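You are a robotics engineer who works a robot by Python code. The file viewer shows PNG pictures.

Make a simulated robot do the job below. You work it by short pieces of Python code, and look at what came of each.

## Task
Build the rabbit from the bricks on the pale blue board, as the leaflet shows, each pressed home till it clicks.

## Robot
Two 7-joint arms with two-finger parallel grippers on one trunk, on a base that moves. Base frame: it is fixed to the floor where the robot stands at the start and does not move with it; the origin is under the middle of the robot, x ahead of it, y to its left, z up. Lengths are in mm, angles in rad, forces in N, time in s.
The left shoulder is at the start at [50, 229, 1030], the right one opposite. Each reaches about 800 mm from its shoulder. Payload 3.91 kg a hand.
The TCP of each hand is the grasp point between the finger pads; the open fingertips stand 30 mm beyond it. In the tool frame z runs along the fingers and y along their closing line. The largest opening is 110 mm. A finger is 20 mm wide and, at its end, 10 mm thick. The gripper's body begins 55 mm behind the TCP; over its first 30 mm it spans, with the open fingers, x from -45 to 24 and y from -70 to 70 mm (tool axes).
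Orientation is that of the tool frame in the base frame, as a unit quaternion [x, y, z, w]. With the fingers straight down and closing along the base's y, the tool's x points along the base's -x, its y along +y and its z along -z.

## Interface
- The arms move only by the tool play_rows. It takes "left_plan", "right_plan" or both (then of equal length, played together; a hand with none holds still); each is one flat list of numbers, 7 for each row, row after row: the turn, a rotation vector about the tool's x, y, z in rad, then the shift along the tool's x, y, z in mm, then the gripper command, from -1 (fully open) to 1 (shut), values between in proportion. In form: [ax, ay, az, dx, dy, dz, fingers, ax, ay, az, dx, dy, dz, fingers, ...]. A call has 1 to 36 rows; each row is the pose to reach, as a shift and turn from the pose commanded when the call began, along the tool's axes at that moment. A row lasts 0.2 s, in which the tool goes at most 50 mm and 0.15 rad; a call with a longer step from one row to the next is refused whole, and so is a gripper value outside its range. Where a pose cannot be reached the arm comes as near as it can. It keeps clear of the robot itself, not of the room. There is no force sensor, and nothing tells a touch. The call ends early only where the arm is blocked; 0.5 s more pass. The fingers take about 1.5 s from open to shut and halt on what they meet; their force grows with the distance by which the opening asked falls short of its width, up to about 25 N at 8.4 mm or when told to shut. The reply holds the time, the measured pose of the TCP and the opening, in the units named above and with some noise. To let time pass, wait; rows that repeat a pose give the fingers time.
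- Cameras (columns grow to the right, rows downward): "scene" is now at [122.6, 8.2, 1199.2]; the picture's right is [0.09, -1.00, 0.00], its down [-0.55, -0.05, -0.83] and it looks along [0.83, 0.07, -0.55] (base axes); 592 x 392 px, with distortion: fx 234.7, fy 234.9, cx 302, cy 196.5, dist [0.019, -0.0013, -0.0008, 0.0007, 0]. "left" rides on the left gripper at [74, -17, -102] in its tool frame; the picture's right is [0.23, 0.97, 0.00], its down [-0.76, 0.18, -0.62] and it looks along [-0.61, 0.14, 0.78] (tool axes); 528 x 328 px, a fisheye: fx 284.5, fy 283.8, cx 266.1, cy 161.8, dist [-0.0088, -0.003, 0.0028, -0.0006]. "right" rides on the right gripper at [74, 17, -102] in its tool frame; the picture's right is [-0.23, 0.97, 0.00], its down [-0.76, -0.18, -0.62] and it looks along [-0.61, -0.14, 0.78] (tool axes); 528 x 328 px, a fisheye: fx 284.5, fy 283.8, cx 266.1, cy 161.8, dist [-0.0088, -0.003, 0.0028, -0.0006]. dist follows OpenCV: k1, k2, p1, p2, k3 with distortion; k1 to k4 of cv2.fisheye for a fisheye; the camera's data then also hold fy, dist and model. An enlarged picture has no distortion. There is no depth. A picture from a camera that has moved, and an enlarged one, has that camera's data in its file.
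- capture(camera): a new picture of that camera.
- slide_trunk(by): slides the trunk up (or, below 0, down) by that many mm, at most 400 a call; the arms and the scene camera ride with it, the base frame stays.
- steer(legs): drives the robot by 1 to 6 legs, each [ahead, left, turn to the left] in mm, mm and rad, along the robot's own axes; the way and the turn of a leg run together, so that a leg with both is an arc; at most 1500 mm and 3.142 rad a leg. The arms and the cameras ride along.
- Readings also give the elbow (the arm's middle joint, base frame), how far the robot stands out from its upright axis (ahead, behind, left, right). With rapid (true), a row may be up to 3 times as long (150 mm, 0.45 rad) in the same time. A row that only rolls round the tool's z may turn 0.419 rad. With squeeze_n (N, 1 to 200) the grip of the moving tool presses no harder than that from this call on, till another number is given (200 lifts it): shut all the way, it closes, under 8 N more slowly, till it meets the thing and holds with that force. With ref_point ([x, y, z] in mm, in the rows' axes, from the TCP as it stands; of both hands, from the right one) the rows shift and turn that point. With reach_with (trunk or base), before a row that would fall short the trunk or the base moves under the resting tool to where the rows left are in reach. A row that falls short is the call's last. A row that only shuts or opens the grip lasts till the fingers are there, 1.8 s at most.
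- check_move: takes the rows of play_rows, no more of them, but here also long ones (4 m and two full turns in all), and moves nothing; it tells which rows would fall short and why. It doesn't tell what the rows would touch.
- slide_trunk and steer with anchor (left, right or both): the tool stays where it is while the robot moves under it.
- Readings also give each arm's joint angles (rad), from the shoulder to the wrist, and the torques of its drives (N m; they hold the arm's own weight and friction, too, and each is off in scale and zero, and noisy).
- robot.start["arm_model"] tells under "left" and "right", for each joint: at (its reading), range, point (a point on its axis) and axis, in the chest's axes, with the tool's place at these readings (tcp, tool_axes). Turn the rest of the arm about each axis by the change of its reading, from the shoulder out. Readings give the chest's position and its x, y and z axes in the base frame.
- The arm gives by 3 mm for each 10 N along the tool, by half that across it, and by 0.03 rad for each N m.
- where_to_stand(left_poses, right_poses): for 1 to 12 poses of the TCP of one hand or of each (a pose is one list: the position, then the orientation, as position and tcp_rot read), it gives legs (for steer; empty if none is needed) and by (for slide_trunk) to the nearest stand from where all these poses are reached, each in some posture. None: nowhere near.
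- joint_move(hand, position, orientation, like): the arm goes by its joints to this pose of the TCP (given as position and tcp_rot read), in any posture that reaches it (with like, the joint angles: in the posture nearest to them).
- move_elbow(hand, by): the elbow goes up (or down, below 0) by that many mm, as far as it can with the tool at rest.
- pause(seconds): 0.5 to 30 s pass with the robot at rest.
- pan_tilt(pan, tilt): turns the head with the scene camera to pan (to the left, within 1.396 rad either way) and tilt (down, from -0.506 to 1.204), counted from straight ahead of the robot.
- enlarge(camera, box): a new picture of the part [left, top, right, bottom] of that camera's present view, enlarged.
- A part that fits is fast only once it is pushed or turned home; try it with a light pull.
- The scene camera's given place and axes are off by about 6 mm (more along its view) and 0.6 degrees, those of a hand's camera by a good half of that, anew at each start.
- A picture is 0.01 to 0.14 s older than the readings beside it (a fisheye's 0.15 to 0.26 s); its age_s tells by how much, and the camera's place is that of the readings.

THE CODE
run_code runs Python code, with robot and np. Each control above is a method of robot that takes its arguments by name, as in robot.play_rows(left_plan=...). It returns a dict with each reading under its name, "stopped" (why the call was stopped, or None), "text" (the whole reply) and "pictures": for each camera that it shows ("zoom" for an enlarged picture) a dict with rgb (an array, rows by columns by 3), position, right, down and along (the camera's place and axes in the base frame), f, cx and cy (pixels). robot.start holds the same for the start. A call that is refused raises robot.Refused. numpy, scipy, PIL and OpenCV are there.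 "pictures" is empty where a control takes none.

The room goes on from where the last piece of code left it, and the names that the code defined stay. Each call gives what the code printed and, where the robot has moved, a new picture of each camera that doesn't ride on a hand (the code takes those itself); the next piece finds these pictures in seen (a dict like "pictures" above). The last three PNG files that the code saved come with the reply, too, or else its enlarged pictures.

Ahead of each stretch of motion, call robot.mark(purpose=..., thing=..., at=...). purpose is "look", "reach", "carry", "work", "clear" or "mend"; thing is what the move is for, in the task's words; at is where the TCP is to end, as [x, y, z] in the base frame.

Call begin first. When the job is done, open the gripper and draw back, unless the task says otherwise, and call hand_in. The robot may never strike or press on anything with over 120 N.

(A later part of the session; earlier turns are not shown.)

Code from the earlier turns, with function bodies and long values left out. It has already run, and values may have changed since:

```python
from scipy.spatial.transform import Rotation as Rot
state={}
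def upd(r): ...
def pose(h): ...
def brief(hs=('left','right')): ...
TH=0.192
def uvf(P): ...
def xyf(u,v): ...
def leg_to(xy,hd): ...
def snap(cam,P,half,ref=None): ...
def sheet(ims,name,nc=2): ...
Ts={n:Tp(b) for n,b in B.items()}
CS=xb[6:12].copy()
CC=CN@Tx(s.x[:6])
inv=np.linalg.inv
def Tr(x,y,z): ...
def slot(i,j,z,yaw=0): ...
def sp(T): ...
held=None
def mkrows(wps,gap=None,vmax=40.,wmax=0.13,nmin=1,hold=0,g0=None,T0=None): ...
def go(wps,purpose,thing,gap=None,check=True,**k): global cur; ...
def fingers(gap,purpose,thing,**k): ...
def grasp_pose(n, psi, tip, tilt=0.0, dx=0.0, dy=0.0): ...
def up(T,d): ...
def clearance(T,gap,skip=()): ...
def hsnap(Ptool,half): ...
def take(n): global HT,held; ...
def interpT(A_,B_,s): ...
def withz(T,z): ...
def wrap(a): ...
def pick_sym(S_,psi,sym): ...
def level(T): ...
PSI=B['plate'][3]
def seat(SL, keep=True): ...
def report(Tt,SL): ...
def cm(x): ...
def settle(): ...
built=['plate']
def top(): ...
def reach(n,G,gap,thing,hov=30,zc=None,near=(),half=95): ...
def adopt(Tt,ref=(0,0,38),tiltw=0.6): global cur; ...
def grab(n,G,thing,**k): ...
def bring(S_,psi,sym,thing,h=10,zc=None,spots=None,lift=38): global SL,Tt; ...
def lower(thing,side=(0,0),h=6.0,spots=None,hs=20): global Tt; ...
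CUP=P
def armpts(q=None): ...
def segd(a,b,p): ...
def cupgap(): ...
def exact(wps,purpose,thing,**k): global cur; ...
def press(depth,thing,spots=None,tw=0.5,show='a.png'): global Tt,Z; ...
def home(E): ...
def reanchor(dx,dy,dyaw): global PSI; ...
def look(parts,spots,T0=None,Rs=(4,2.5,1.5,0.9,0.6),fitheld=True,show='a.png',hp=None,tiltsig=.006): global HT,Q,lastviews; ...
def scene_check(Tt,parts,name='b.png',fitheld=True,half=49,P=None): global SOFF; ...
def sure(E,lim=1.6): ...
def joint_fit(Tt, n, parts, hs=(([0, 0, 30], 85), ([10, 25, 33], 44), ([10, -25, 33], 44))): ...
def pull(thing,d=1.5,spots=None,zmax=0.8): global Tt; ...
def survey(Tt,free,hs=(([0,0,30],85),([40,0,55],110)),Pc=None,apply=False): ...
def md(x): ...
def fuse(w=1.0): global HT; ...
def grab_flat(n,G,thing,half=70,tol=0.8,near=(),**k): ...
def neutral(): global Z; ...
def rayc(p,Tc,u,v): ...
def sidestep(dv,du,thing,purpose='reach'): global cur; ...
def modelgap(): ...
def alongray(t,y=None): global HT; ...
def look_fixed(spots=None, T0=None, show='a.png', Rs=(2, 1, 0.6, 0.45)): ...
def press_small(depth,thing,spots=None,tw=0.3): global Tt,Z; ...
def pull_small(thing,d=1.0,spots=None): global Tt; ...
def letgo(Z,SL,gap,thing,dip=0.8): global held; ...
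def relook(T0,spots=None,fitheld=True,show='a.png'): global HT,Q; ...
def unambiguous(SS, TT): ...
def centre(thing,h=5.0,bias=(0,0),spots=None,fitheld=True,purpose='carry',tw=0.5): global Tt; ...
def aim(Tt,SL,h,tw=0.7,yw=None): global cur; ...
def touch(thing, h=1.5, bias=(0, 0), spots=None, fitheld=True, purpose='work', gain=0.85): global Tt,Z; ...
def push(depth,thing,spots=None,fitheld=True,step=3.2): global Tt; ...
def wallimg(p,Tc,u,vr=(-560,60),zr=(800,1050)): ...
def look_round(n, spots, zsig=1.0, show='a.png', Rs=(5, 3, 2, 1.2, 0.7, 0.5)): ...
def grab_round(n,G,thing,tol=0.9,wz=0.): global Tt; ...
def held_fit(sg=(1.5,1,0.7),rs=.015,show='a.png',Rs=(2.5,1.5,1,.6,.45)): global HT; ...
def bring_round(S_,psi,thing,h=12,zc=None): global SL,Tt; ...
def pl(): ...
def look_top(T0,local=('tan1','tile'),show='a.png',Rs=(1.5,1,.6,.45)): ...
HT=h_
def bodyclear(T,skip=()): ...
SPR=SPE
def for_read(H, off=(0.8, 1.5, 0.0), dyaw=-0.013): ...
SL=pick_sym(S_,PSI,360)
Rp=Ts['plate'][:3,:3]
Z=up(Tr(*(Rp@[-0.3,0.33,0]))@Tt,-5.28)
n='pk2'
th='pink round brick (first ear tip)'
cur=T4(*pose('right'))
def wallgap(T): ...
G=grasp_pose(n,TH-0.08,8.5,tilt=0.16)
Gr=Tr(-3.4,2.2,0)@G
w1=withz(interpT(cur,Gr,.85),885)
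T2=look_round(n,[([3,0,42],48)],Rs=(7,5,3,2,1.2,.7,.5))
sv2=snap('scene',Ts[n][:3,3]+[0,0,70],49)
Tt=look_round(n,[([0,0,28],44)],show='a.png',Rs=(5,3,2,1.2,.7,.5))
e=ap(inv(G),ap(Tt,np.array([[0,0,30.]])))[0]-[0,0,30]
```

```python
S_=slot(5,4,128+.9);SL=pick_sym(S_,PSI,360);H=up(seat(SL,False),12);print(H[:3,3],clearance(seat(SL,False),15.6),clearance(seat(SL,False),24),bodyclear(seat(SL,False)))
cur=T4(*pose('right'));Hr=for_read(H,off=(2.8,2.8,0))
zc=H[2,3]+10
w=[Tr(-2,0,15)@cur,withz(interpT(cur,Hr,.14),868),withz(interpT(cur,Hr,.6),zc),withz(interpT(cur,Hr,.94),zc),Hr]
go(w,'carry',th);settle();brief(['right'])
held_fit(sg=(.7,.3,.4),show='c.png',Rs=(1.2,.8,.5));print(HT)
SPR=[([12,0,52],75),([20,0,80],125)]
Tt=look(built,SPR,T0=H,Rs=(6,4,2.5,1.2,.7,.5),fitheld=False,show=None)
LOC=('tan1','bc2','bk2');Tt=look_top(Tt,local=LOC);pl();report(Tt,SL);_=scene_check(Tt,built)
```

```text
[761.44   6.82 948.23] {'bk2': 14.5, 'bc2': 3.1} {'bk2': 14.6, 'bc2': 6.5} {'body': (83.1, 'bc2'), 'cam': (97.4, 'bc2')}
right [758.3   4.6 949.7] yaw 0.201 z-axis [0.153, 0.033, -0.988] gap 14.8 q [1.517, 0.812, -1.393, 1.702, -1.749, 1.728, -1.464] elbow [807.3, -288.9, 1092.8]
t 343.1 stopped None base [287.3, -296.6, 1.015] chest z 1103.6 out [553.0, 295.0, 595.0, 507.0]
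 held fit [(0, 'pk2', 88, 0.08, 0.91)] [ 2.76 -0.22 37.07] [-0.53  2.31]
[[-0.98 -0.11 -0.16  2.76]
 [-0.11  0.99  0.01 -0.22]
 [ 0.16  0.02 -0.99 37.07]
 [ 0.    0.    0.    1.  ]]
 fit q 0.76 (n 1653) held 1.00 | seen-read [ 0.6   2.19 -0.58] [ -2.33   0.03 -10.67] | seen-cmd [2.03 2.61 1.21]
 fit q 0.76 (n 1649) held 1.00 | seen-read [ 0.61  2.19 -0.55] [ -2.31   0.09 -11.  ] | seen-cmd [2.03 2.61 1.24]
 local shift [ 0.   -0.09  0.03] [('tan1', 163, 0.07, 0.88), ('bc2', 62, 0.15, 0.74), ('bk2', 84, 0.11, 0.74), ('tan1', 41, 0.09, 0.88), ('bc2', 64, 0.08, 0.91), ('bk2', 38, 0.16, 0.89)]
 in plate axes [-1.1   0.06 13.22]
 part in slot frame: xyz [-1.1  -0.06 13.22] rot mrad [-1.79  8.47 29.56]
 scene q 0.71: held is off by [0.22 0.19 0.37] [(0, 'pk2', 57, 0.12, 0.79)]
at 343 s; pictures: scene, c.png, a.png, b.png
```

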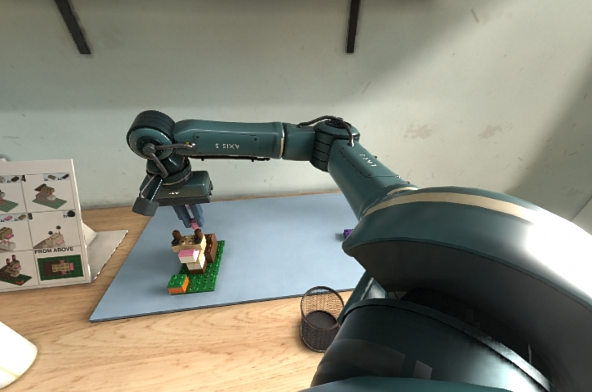

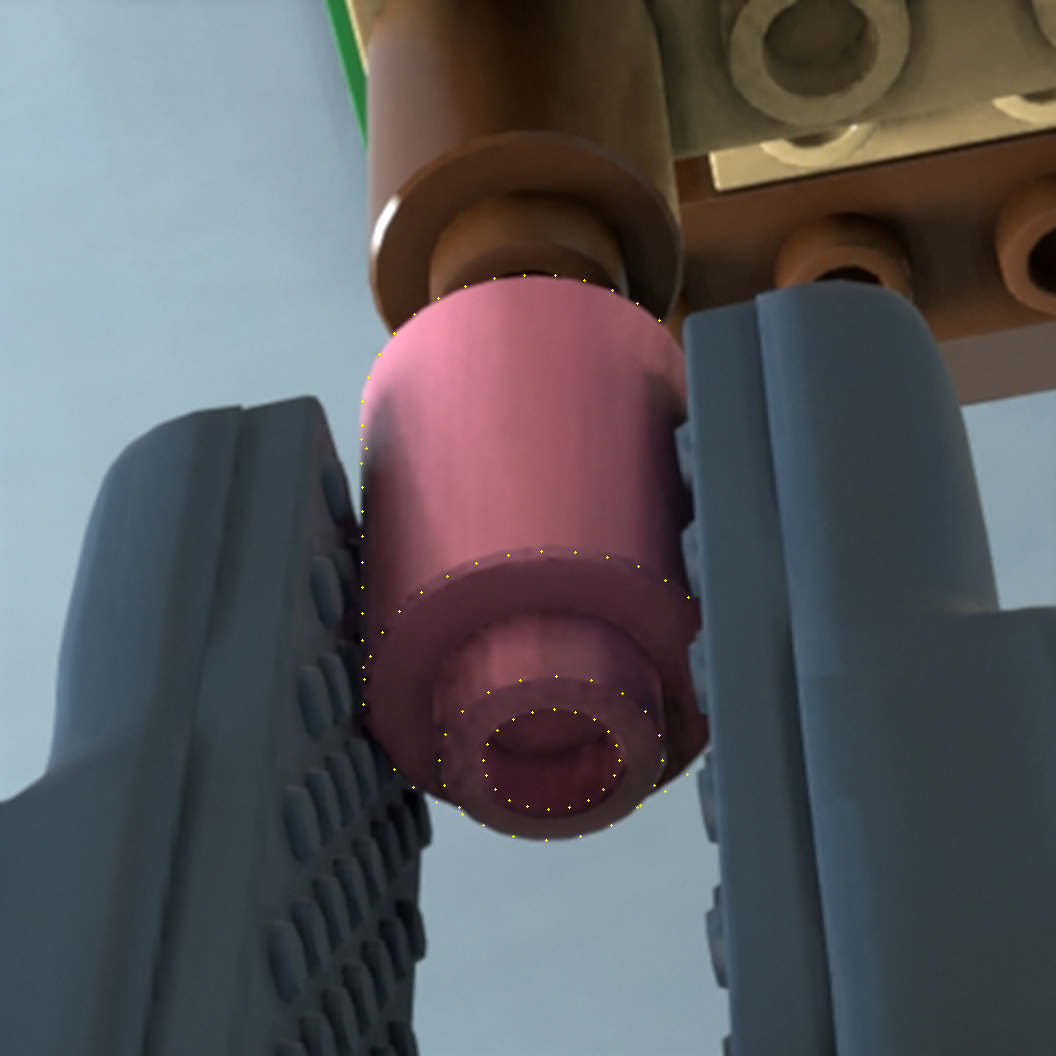

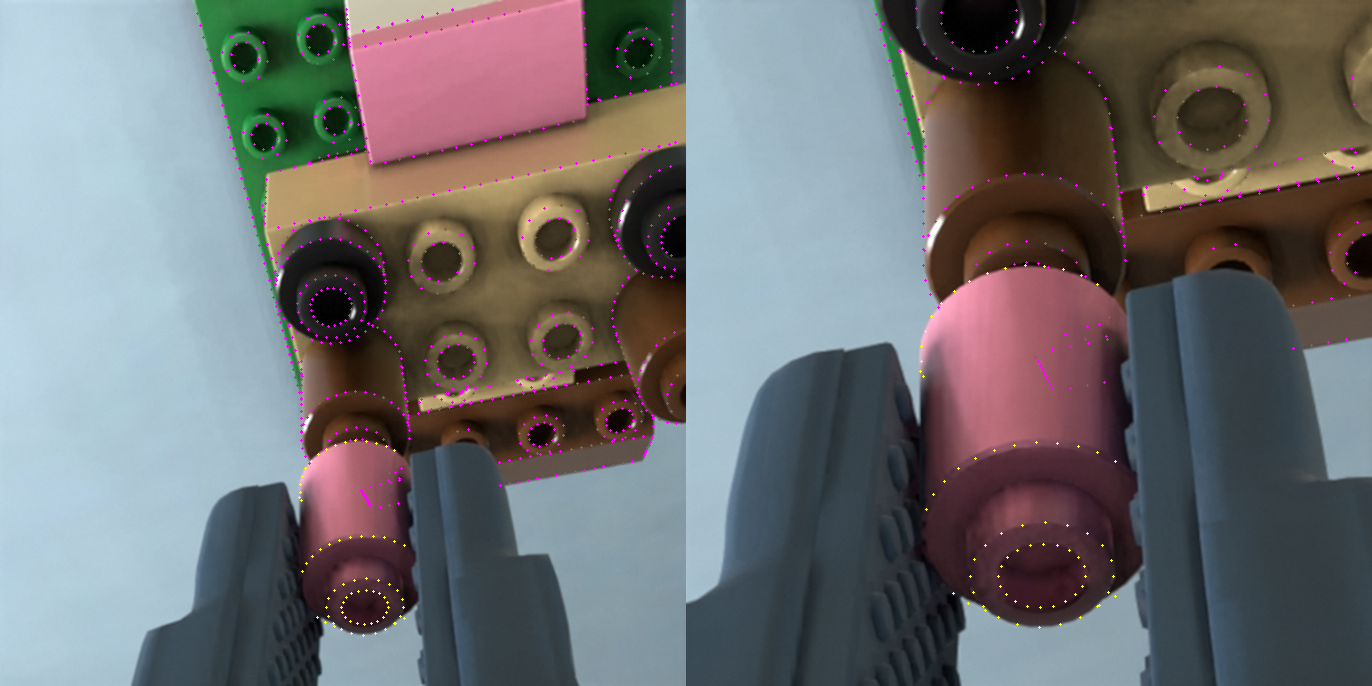

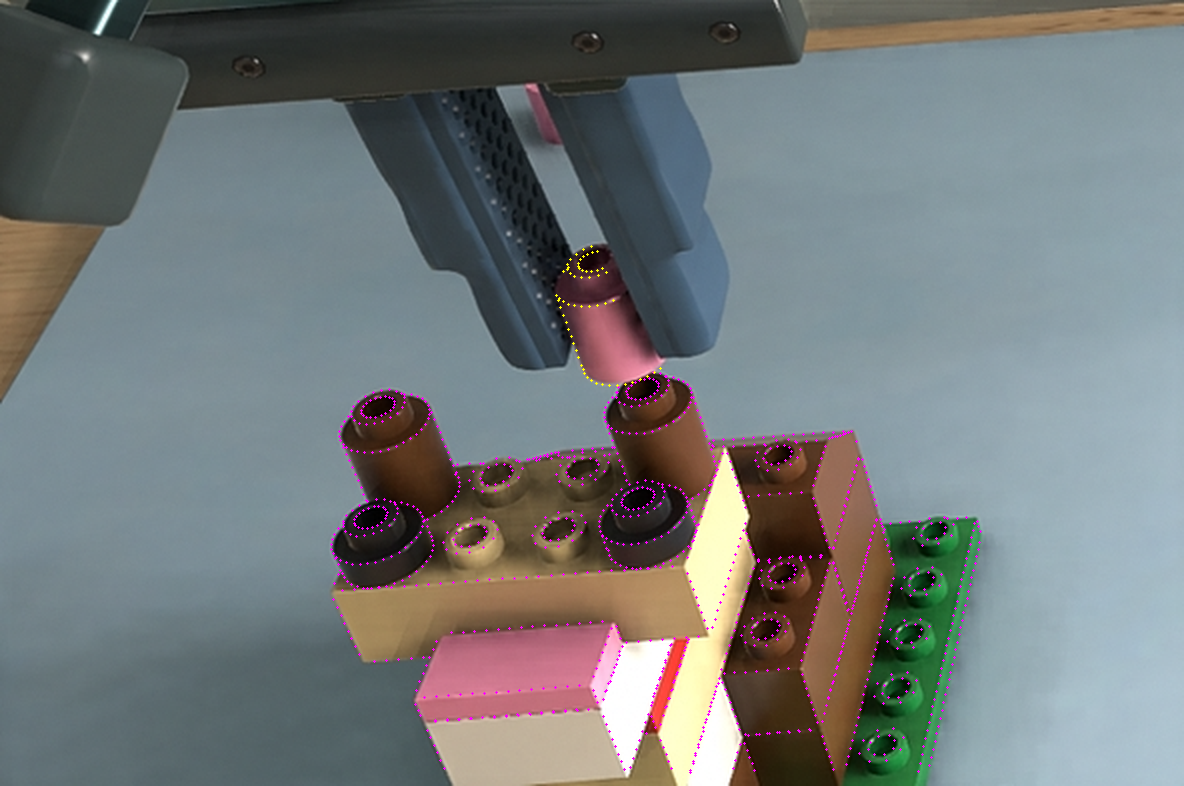

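```python
alongray(-0.8,y=-0.15);pl()
Z=aim(Tt,SL,0,tw=0)
exact([up(Z,10),up(Z,7),up(Z,5.7)],'carry',th);settle();brief(['right'])
Tt=look_top(cur,local=LOC);pl();_=scene_check(Tt,built)
```

```text
in plate axes [-1.58  0.11 13.86]
right [760.3   2.9 941.4] yaw 0.201 z-axis [0.153, 0.033, -0.988] gap 14.8 q [1.501, 0.813, -1.4, 1.702, -1.761, 1.71, -1.466] elbow [806.9, -291.7, 1091.9]
t 344.6 stopped None base [287.3, -296.6, 1.015] chest z 1103.6 out [554.0, 295.0, 595.0, 507.0]
 fit q 0.78 (n 1597) held 1.00 | seen-read [0.84 2.95 0.03] [ -5.08   0.08 -12.27] | seen-cmd [-0.   -0.33 -0.96]
 local shift [-0.   -0.09  0.06] [('tan1', 161, 0.07, 0.88), ('bc2', 40, 0.11, 0.78), ('bk2', 84, 0.14, 0.76), ('tan1', 42, 0.09, 0.95), ('bc2', 42, 0.05, 0.95), ('bk2', 58, 0.14, 0.93)]
 in plate axes [-0.09 -0.42  4.79]
 scene q 0.71: held is off by [0.08 0.13 0.18] [(0, 'pk2', 56, 0.09, 0.79)]
at 345 s; pictures: scene, a.png, b.png
```

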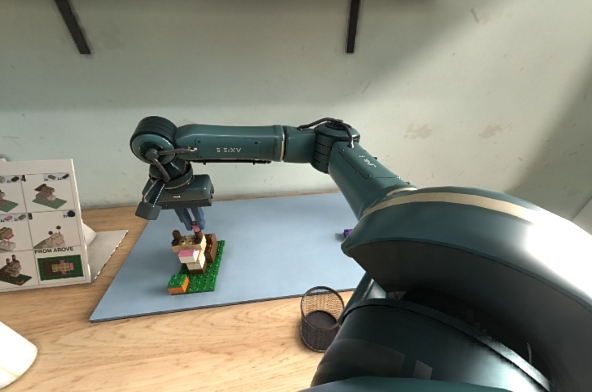

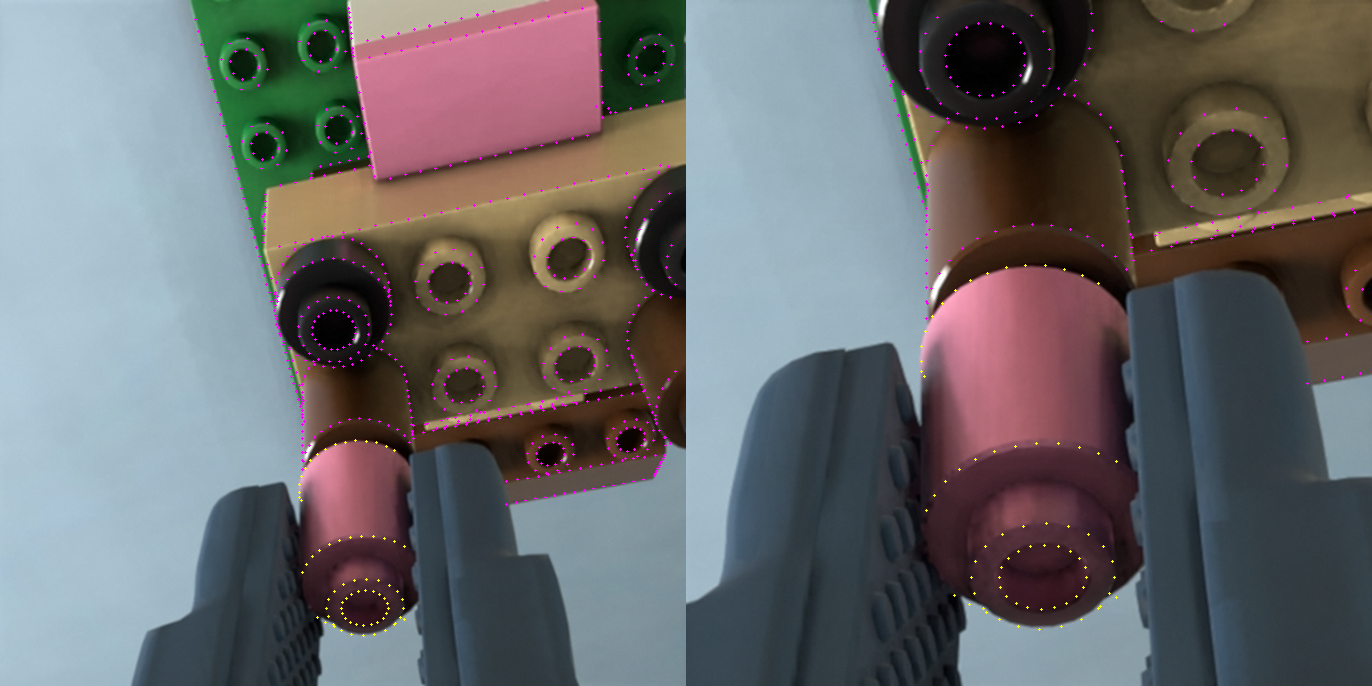

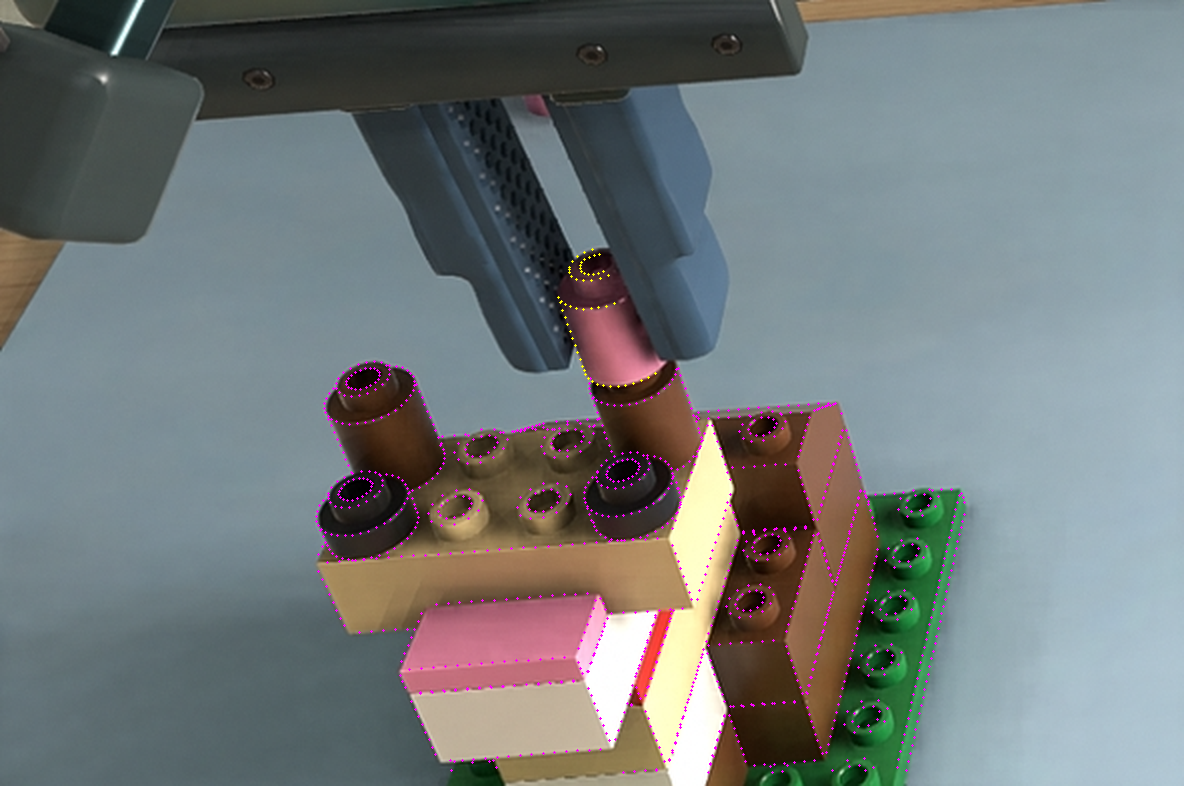

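```python
cur=Tt.copy();Z=up(Tr(*(Rp@[0.0,0.25,0]))@Tt,-4.8);Za=up(Tr(*(Rp@[0,0.1,0]))@Tt,-4.8)
exact([up(Za,3.8),up(Z,2.7),up(Z,1.7)],'work',th+' (onto the stud)');settle();brief(['right']);Tt=look_top(up(Z,3),local=LOC);e=pl()
```

```text
right [758.4   4.1 939.5] yaw 0.201 z-axis [0.155, 0.032, -0.987] gap 14.8 q [1.499, 0.81, -1.401, 1.702, -1.765, 1.71, -1.464] elbow [805.5, -289.3, 1089.5]
t 346.1 stopped None base [287.3, -296.6, 1.015] chest z 1103.6 out [553.0, 295.0, 595.0, 507.0]
 fit q 0.74 (n 1521) held 1.00 | seen-read [1.77 2.7  0.55] [ -4.3    1.54 -12.48] | seen-cmd [-0.93  0.19  2.15]
 local shift [-0.01 -0.07  0.08] [('tan1', 163, 0.08, 0.89), ('bc2', 42, 0.14, 0.76), ('bk2', 85, 0.16, 0.69), ('tan1', 47, 0.09, 0.96), ('bc2', 42, 0.06, 0.93), ('bk2', 64, 0.12, 0.84)]
 in plate axes [-0.92  0.12  3.94]
at 346 s; pictures: scene, a.png
```

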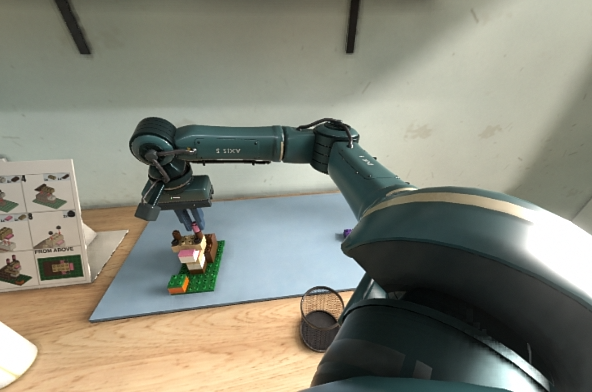

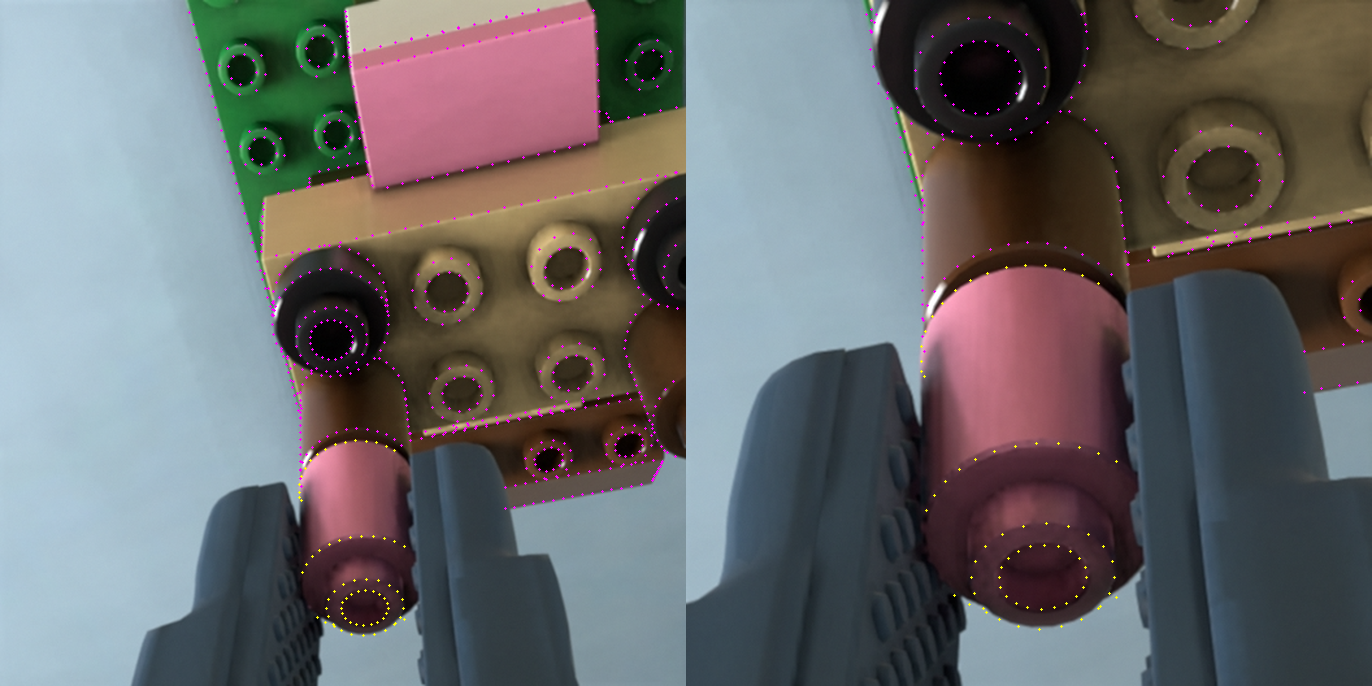

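```python
Za=Z.copy();Z=Tr(*(Rp@[0.7,-0.15,0]))@Za
exact([up(Za,3.3),up(interpT(Za,Z,.6),3.2),up(Z,2.9),up(Z,1.8)],'mend',th+' (line up with the stud)');settle();brief(['right']);Tt=look_top(up(Z,3),local=LOC);e=pl();_=scene_check(Tt,built)
```

```text
right [760.1   4.1 939.2] yaw 0.201 z-axis [0.153, 0.033, -0.988] gap 14.8 q [1.497, 0.813, -1.401, 1.7, -1.765, 1.707, -1.468] elbow [805.5, -289.3, 1089.5]
t 347.6 stopped None base [287.3, -296.6, 1.015] chest z 1103.6 out [554.0, 295.0, 595.0, 507.0]
 fit q 0.75 (n 1552) held 1.00 | seen-read [ 1.74  2.86 -0.62] [ -4.89   0.57 -13.68] | seen-cmd [-0.32  0.3   1.25]
 local shift [ 0.   -0.05  0.06] [('tan1', 161, 0.08, 0.9), ('bc2', 40, 0.11, 0.72), ('bk2', 85, 0.12, 0.76), ('tan1', 45, 0.1, 0.93), ('bc2', 43, 0.09, 0.91), ('bk2', 60, 0.12, 0.9)]
 in plate axes [0.36 0.02 3.1 ]
 scene q 0.74: held is off by [0.03 0.06 0.07] [(0, 'pk2', 58, 0.1, 0.79)]
at 348 s; pictures: scene, a.png, b.png
```

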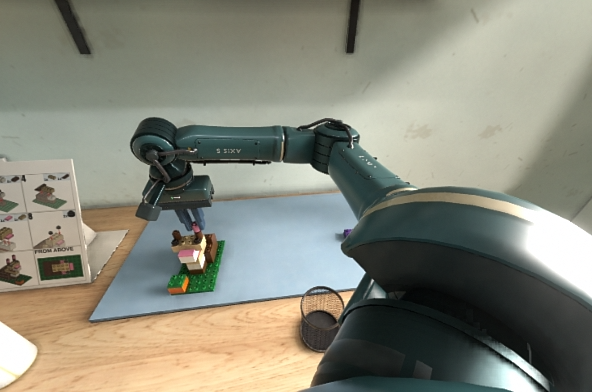

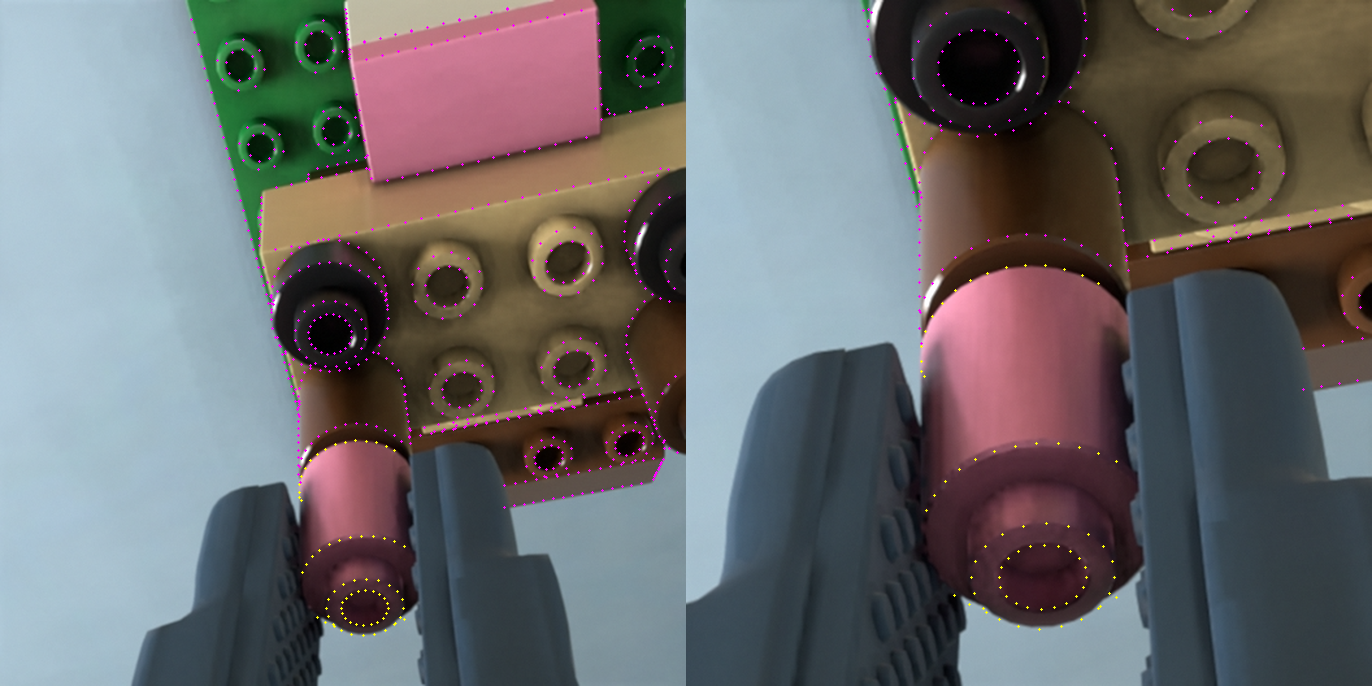

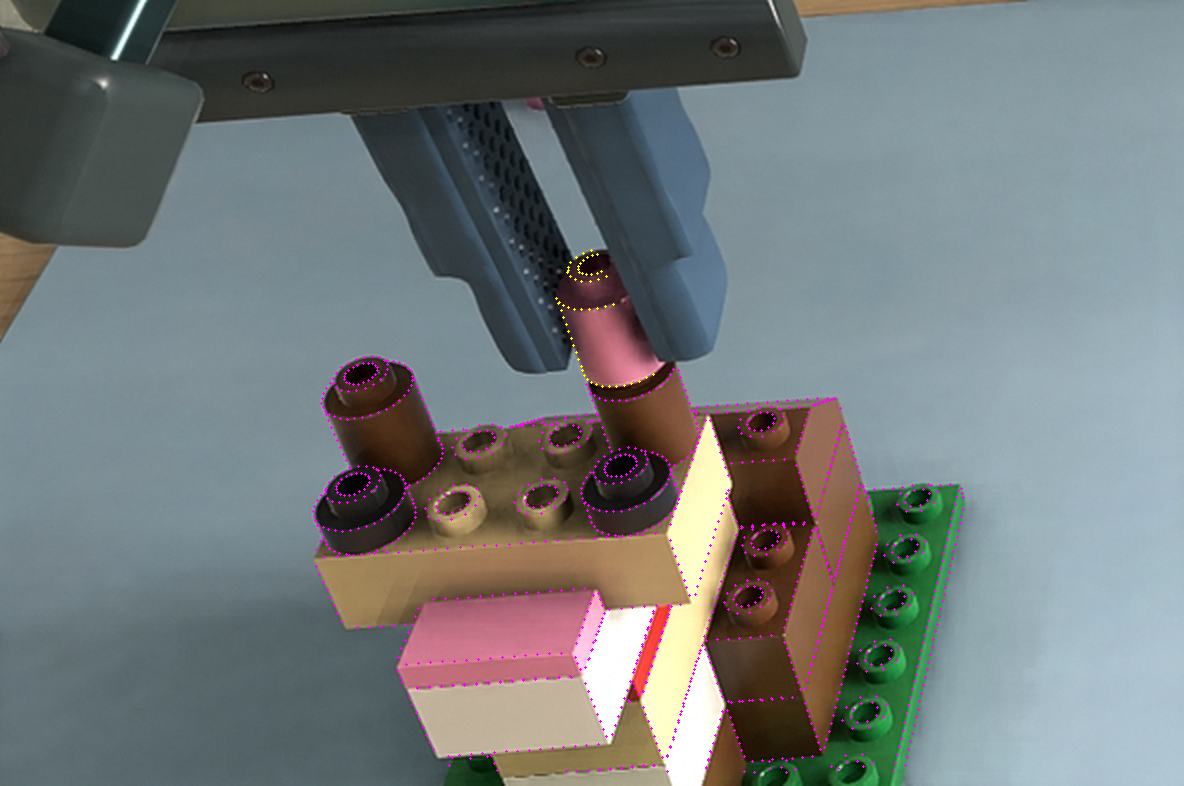

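```python
def tiltfit(name='c.png'):
    # hand against the model with the tilt free: a pull can rock the loose model
    vs=[hsnap(P,h) for P,h in SPR];gap=state['right_finger_gap'];best=None
    for ax,ay in((0,0),(.02,0),(-.02,0),(0,.02),(0,-.02)):
        P0=SL[:3,3];Tv=Tr(*P0)@T4([0,0,0],Rot.from_rotvec(Rp@[ax,ay,0]))@Tr(*(-P0))@Tt
        def model(x,Tv=Tv):
            T=Tv@Tr(*HT[:3,3])@Tx(x)@Tr(*(-HT[:3,3]))
            for p in vs: p['occ']=[(T,handprims(gap)),(T@HT,GE[held]['prims'])]
            return [T@CC]*2,[Ts]*2
        x,info=fit(vs,model,np.zeros(6),[built]*2,Rs=(2.5,1.5,1,.6,.45),xs=[1,1,1,.005,.005,.005],prior=lambda x:x/np.array([3,3,3,.05,.05,.05]))
        q=sum(i[2]*i[4] for i in info)/sum(i[2] for i in info);T=model(x)[0][0]@inv(CC)
        if best is None or q>best[0]: best=(q,T)
    q,T=best;print(' tilt-free fit q %.2f'%q);report(T,SL)
    for p in vs: p['occ']=[(T,handprims(gap))]
    sheet([overlay(p,T@CC,{**Ts,held:T@HT},built+[held],1.3,{held:(255,255,0)}) for p in vs],name);return T
E=push(3.5,th,spots=SPR,fitheld=False);Tt=look_top(Tt,local=LOC);e=pl();print(state['right_finger_gap']);_=scene_check(Tt,built)
if abs(e[2])<0.6:
    neutral();exact([up(Z,-1),up(Z,0.7)],'work',th+' (light pull)');settle();T_=tiltfit()
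```

```text
[11.29, 0.79, 4.61, 0.56, 0.15, -0.06, -0.04]
 fit q 0.78 (n 1449) held 1.00 | seen-read [0.99 3.42 1.21] [ -1.53   0.29 -13.86] | seen-cmd [-0.32  0.21  3.02]
 part in slot frame: xyz [ 0.4   0.02 -0.48] rot mrad [-1.02  6.97 31.06]
 fit q 0.78 (n 1446) held 1.00 | seen-read [0.99 3.42 1.22] [ -1.51   0.3  -13.82] | seen-cmd [-0.33  0.21  3.03]
 local shift [-0.03 -0.06 -0.  ] [('tan1', 157, 0.08, 0.94), ('bc2', 40, 0.11, 0.97), ('bk2', 85, 0.16, 0.69), ('tan1', 46, 0.09, 0.89), ('bc2', 40, 0.1, 1.0), ('bk2', 63, 0.14, 0.76)]
 in plate axes [ 0.35 -0.08 -0.47]
14.8
 scene q 0.70: held is off by [0.12 0.15 0.23] [(0, 'pk2', 54, 0.09, 0.8)]
 tilt-free fit q 0.78
 part in slot frame: xyz [ 0.39 -0.14 -0.33] rot mrad [15.05  9.69 25.06]
at 350 s; pictures: scene, a.png, b.png, c.png
```

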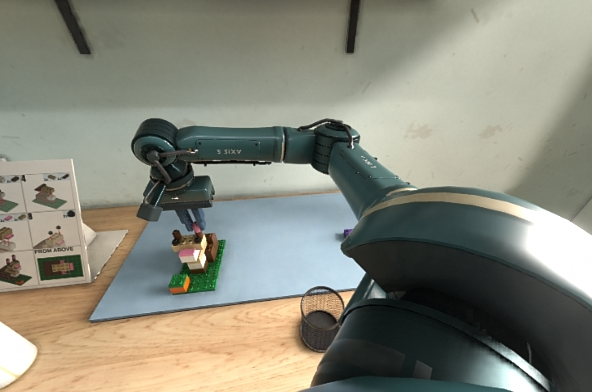

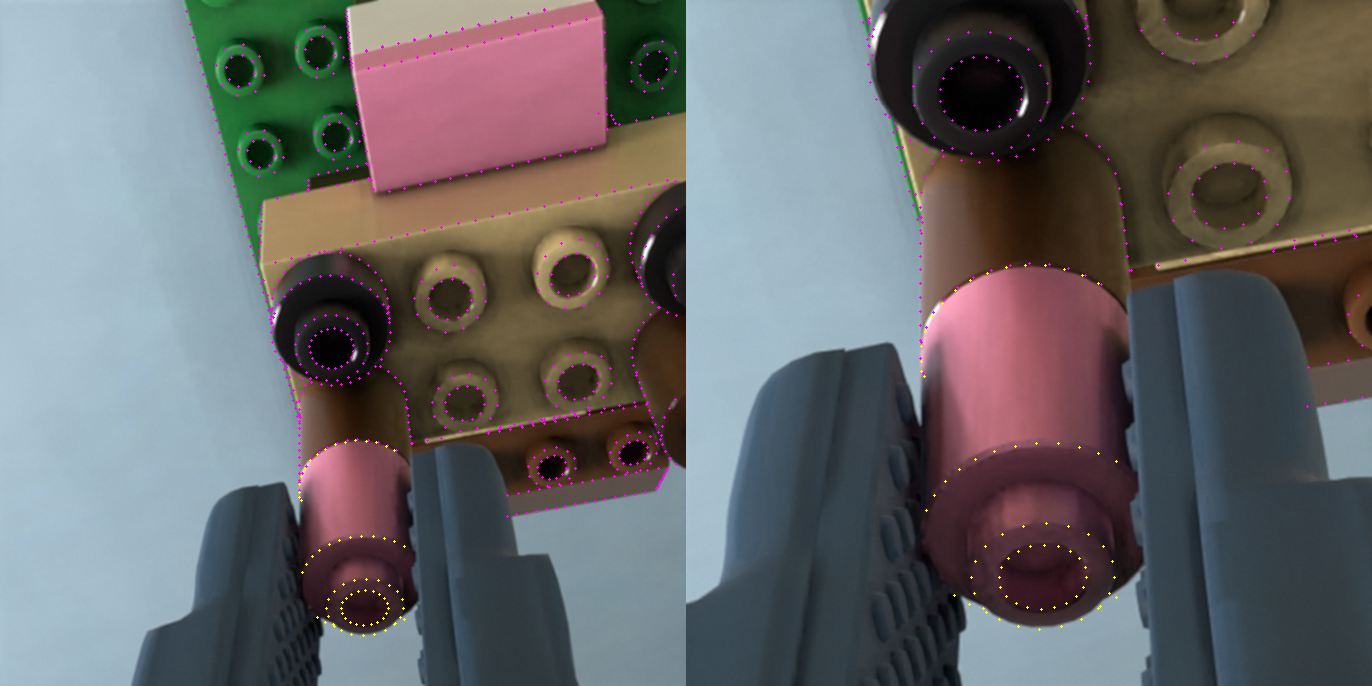

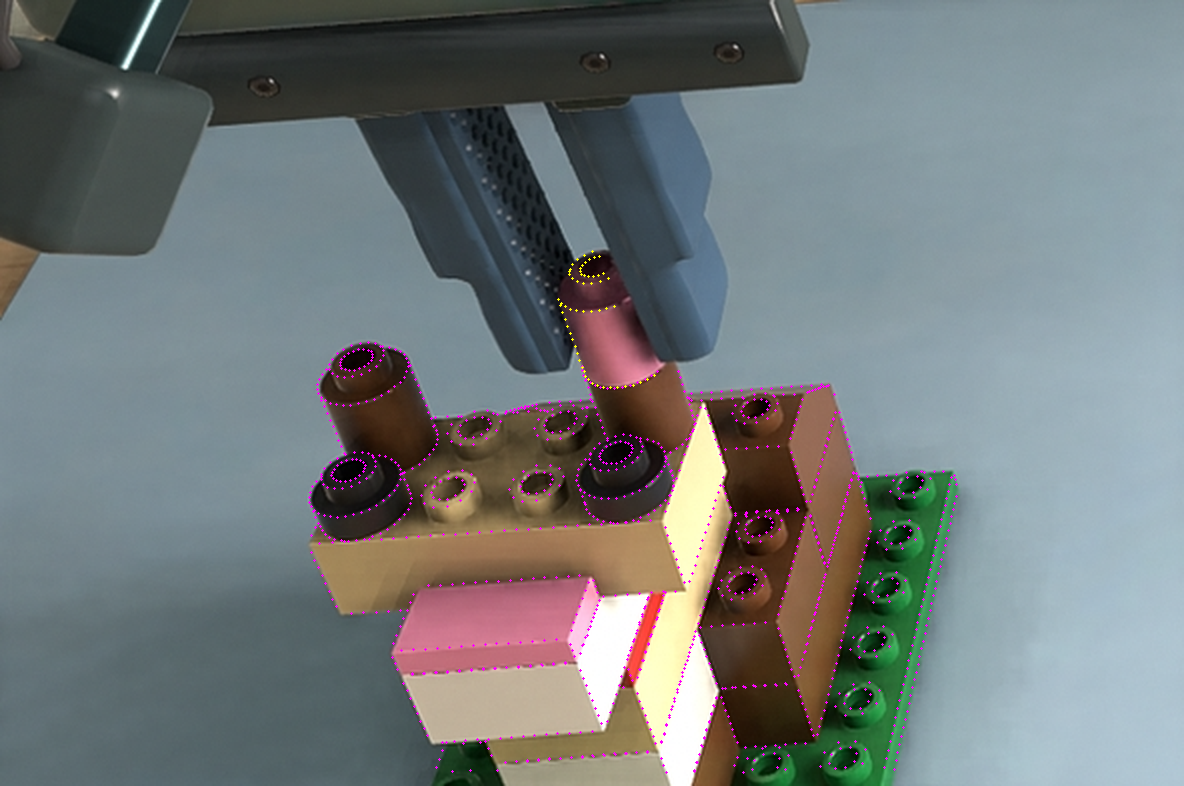

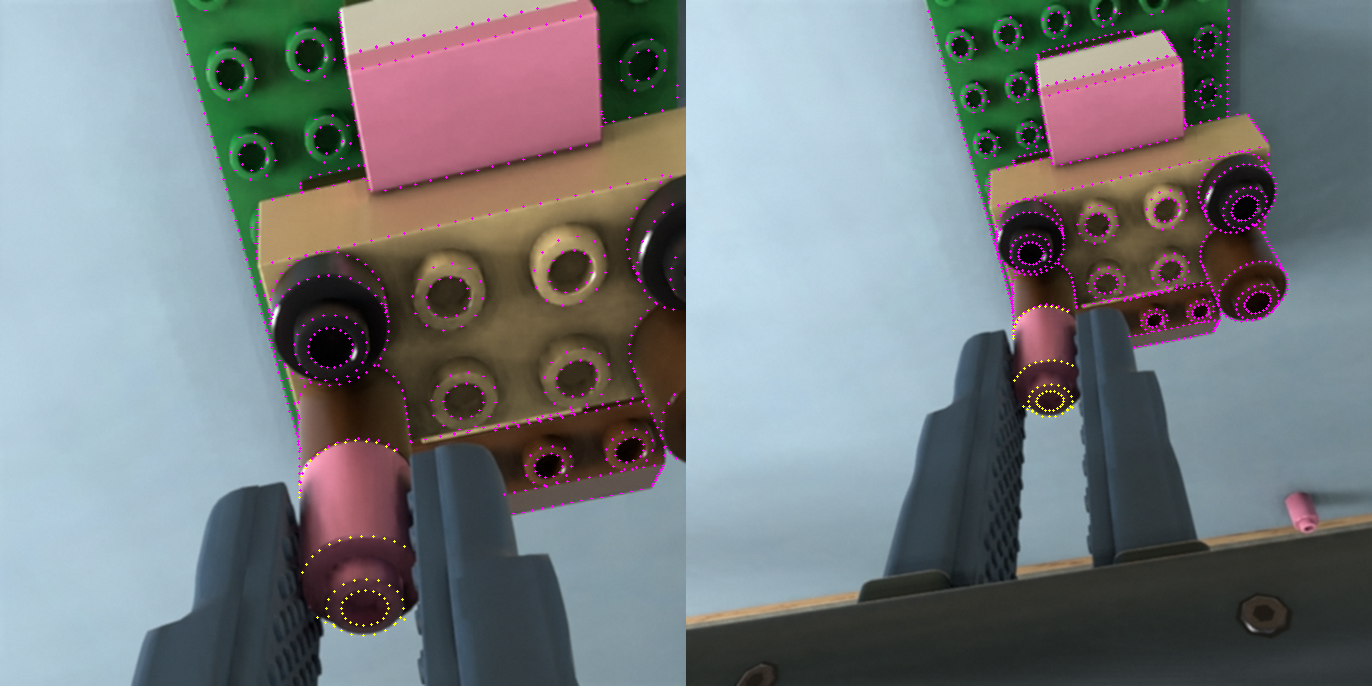

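```python
letgo(Z,SL,23,th,dip=2.6)
go([up(Z,12),up(Z,28)],'clear',th,gap=30,g0=1)
n='pk1';th='pink round brick (second ear tip)'
G=grasp_pose(n,TH,8.5,tilt=0.16);print(wallgap(G))
M=withz(interpT(cur,G,.42),cur[2,3]);print(uvf(M[:3,3]),M[2,3],clearance(M,30))
go([withz(interpT(cur,G,.1),cur[2,3]+2),M],'reach',th)
x,y,h=state['robot x, y, heading'];u,v=uvf([x,y])
robot.mark(purpose='reach',thing=th,at=[float(a) for a in G[:3,3]])
r=upd(robot.steer(legs=[leg_to(xyf(u-1,v+262),h)],anchor='right'));settle();cur=T4(*pose('right'))
sh=np.array(state['chest position'])+np.array(state['chest axes']).T@[50,-229,0]
print('stopped',r['stopped'],'base uv',uvf(state['robot x, y, heading']),state['robot x, y, heading'][2],'shoulder',uvf(sh),np.linalg.norm(Ts[n][:2,3]-sh[:2]));brief(['right']);print(cupgap(),modelgap())
```

```text
32
[859.3  -92.63] 963.1699059072522 {}
stopped stopped in leg 1: the robot was blocked; the commanded pose is now the measured one base uv [ 226.96 -286.17] 1.015 shoulder [ 427.66 -407.24] 698.7939665033009
right [860.6  69.  964.5] yaw 0.193 z-axis [0.159, 0.033, -0.987] gap 29.7 q [1.557, 0.801, -1.388, 1.316, -1.784, 1.695, -1.833] elbow [796.8, -230.2, 1102.5]
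t 359.1 stopped None base [277.4, -237.6, 1.015] chest z 1103.6 out [620.0, 295.0, 595.0, 503.0]
183 165
at 359 s; pictures: scene
```

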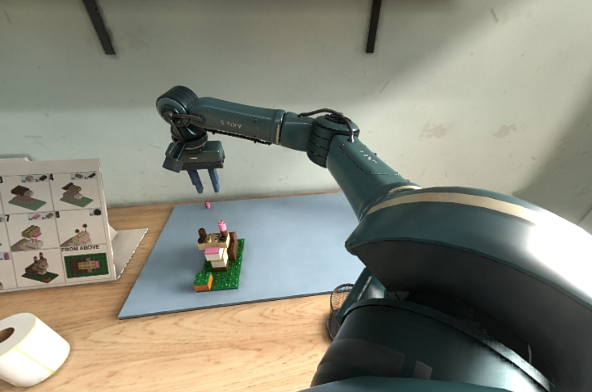

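```python
print(r['text'])
pL=robot.capture(camera='left')['pictures']['left'];pR=robot.capture(camera='right')['pictures']['right']
from PIL import Image
Image.fromarray(pL['rgb']).resize((1056,656)).save('a.png');Image.fromarray(pR['rgb']).resize((1056,656)).save('b.png')
sv2=snap('scene',CUP-[0,0,30],75);im=overlay(sv2,camT(sv2)@Tx(CS),Ts,[],2);im.save('c.png');print(CUP,pL['position'],pL['along'])
```

```text
time: 358.6
left_position: [95.6, 287.2, 1050.8]
left_tcp_rot: [0.884, 0.467, 0.0, -0.001]
left_finger_gap: 110.1
left_joint angles: [2.251, 1.475, -1.841, 1.904, -1.372, 1.932, 0.415]
left_joint torques: [5.25, -5.26, 5.25, -1.31, 0.04, -0.12, -0.02]
left_elbow: [-128.7, 119.4, 1128.3]
right_position: [860.6, 69.0, 964.5]
right_tcp_rot: [-0.096, 0.992, 0.009, 0.081]
right_finger_gap: 29.7
right_joint angles: [1.557, 0.801, -1.388, 1.316, -1.784, 1.695, -1.833]
right_joint torques: [14.89, 0.19, 5.73, 0.58, -0.14, -0.14, -0.04]
right_elbow: [796.8, -230.2, 1102.5]
trunk travel left (down, up): [-324.0, 179.0]
robot x, y, heading: [277.4, -237.6, 1.015]
stands out: [620.0, 295.0, 595.0, 503.0]
chest position: [276.6, -239.8, 1103.6]
chest axes: [[0.5276, 0.8495, 0.0004], [-0.8495, 0.5276, -0.0001], [-0.0003, -0.0002, 1.0]]
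head pan, tilt: [-0.949, 0.62]
stopped in leg 1: the robot was blocked; the commanded pose is now the measured one
[ 628.71 -281.15  850.94] [ 123.4  355.7 1152.7] [-0.22 -0.58 -0.78]
at 359 s; pictures: a.png, b.png, c.png
```

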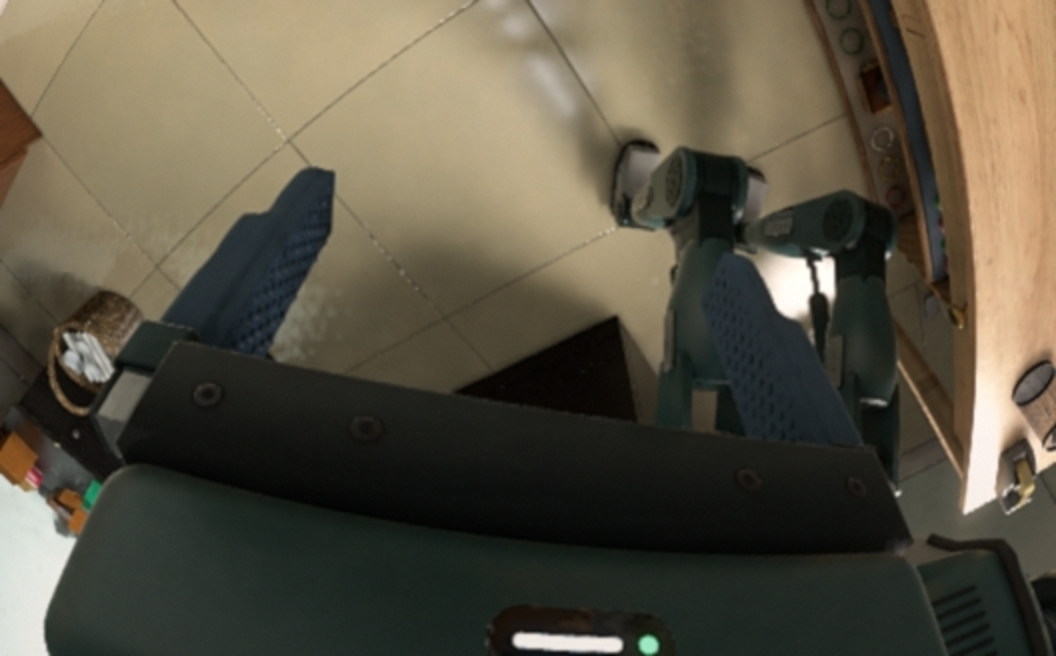

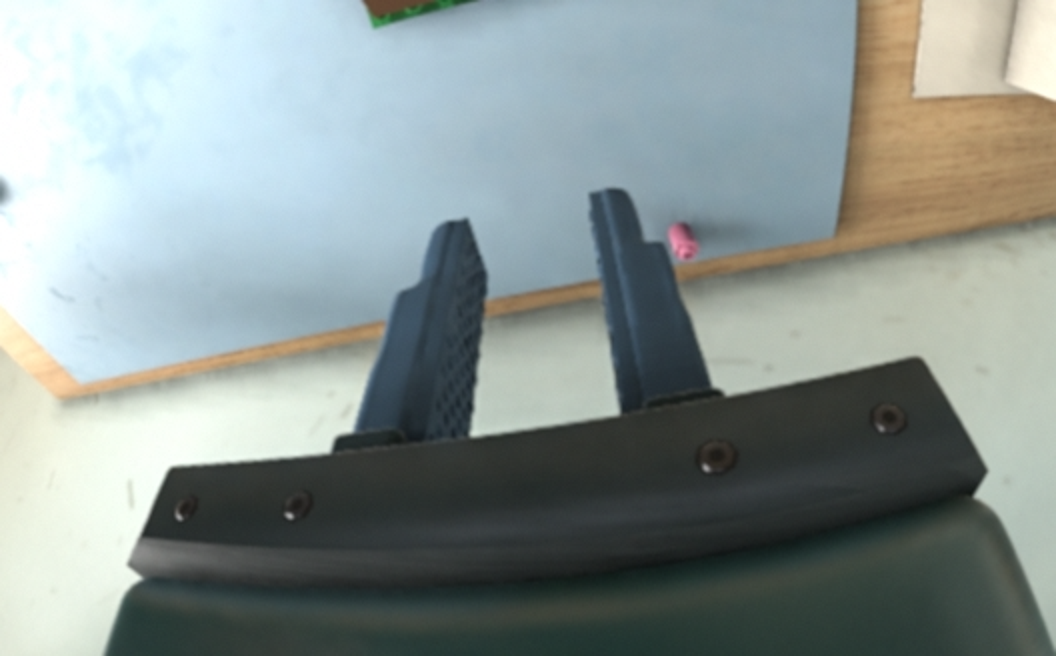

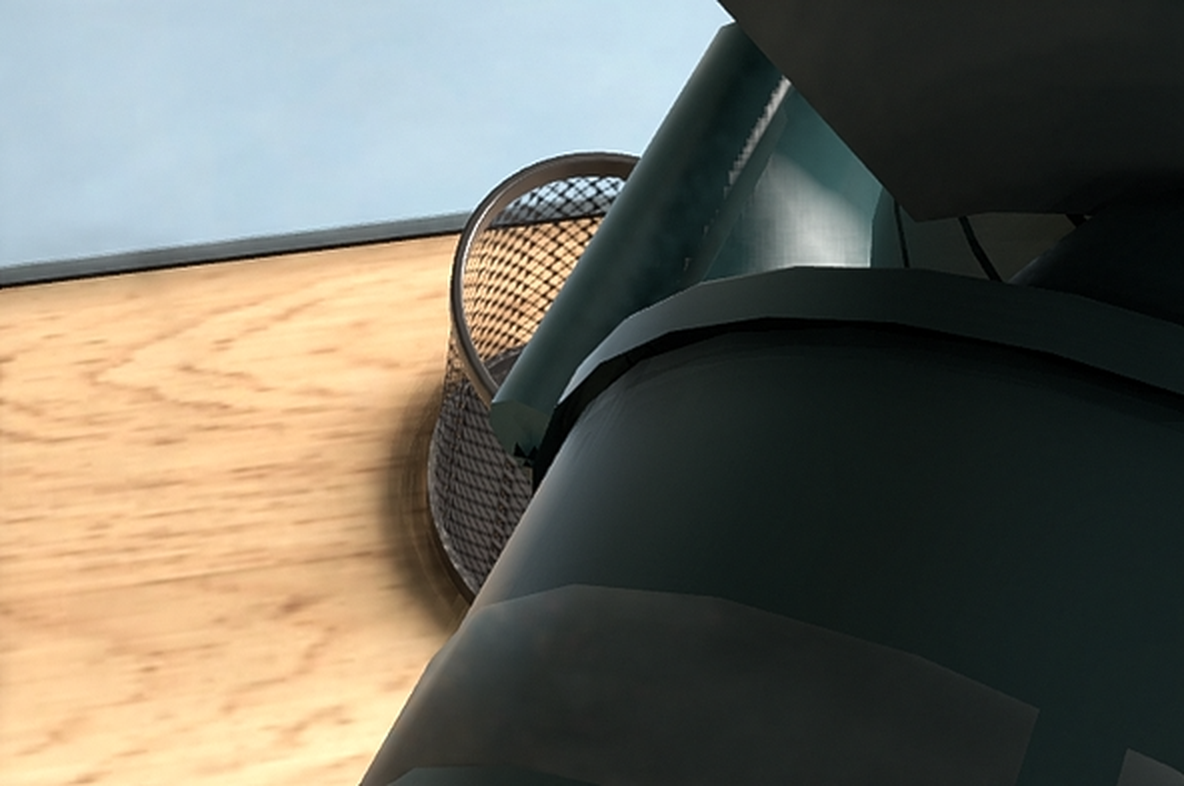

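```python
z1=robot.enlarge(camera='left',box=[340,60,528,260])['pictures']['zoom'];Image.fromarray(z1['rgb']).resize((z1['rgb'].shape[1]*2,z1['rgb'].shape[0]*2),Image.LANCZOS).save('a.png')
z2=robot.enlarge(camera='left',box=[410,100,510,200])['pictures']['zoom'];Image.fromarray(z2['rgb']).resize((z2['rgb'].shape[1]*2,z2['rgb'].shape[0]*2),Image.LANCZOS).save('b.png')
z3=robot.enlarge(camera='left',box=[370,0,500,130])['pictures']['zoom'];Image.fromarray(z3['rgb']).resize((z3['rgb'].shape[1]*2,z3['rgb'].shape[0]*2),Image.LANCZOS).save('c.png')
for z in(z1,z2,z3): print(z['rgb'].shape,{k:z[k] for k in z if k!='rgb'})
```

```text
(528, 528, 3) {'position': array([ 123.4,  355.7, 1152.7]), 'right': array([ 0.93, -0.36, -0.  ]), 'down': array([-0.28, -0.73,  0.62]), 'along': array([-0.22, -0.58, -0.78]), 'f': 448.3, 'cx': -119.4, 'cy': 269.0, 'age_s': 0.196}
(528, 528, 3) {'position': array([ 123.4,  355.7, 1152.7]), 'right': array([ 0.93, -0.36, -0.  ]), 'down': array([-0.28, -0.73,  0.62]), 'along': array([-0.22, -0.58, -0.78]), 'f': 819.5, 'cx': -455.8, 'cy': 312.8, 'age_s': 0.196}
(528, 528, 3) {'position': array([ 123.4,  355.7, 1152.7]), 'right': array([ 0.93, -0.36, -0.  ]), 'down': array([-0.28, -0.73,  0.62]), 'along': array([-0.22, -0.58, -0.78]), 'f': 570.6, 'cx': -219.7, 'cy': 556.5, 'age_s': 0.196}
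at 359 s; pictures: a.png, b.png, c.png
```

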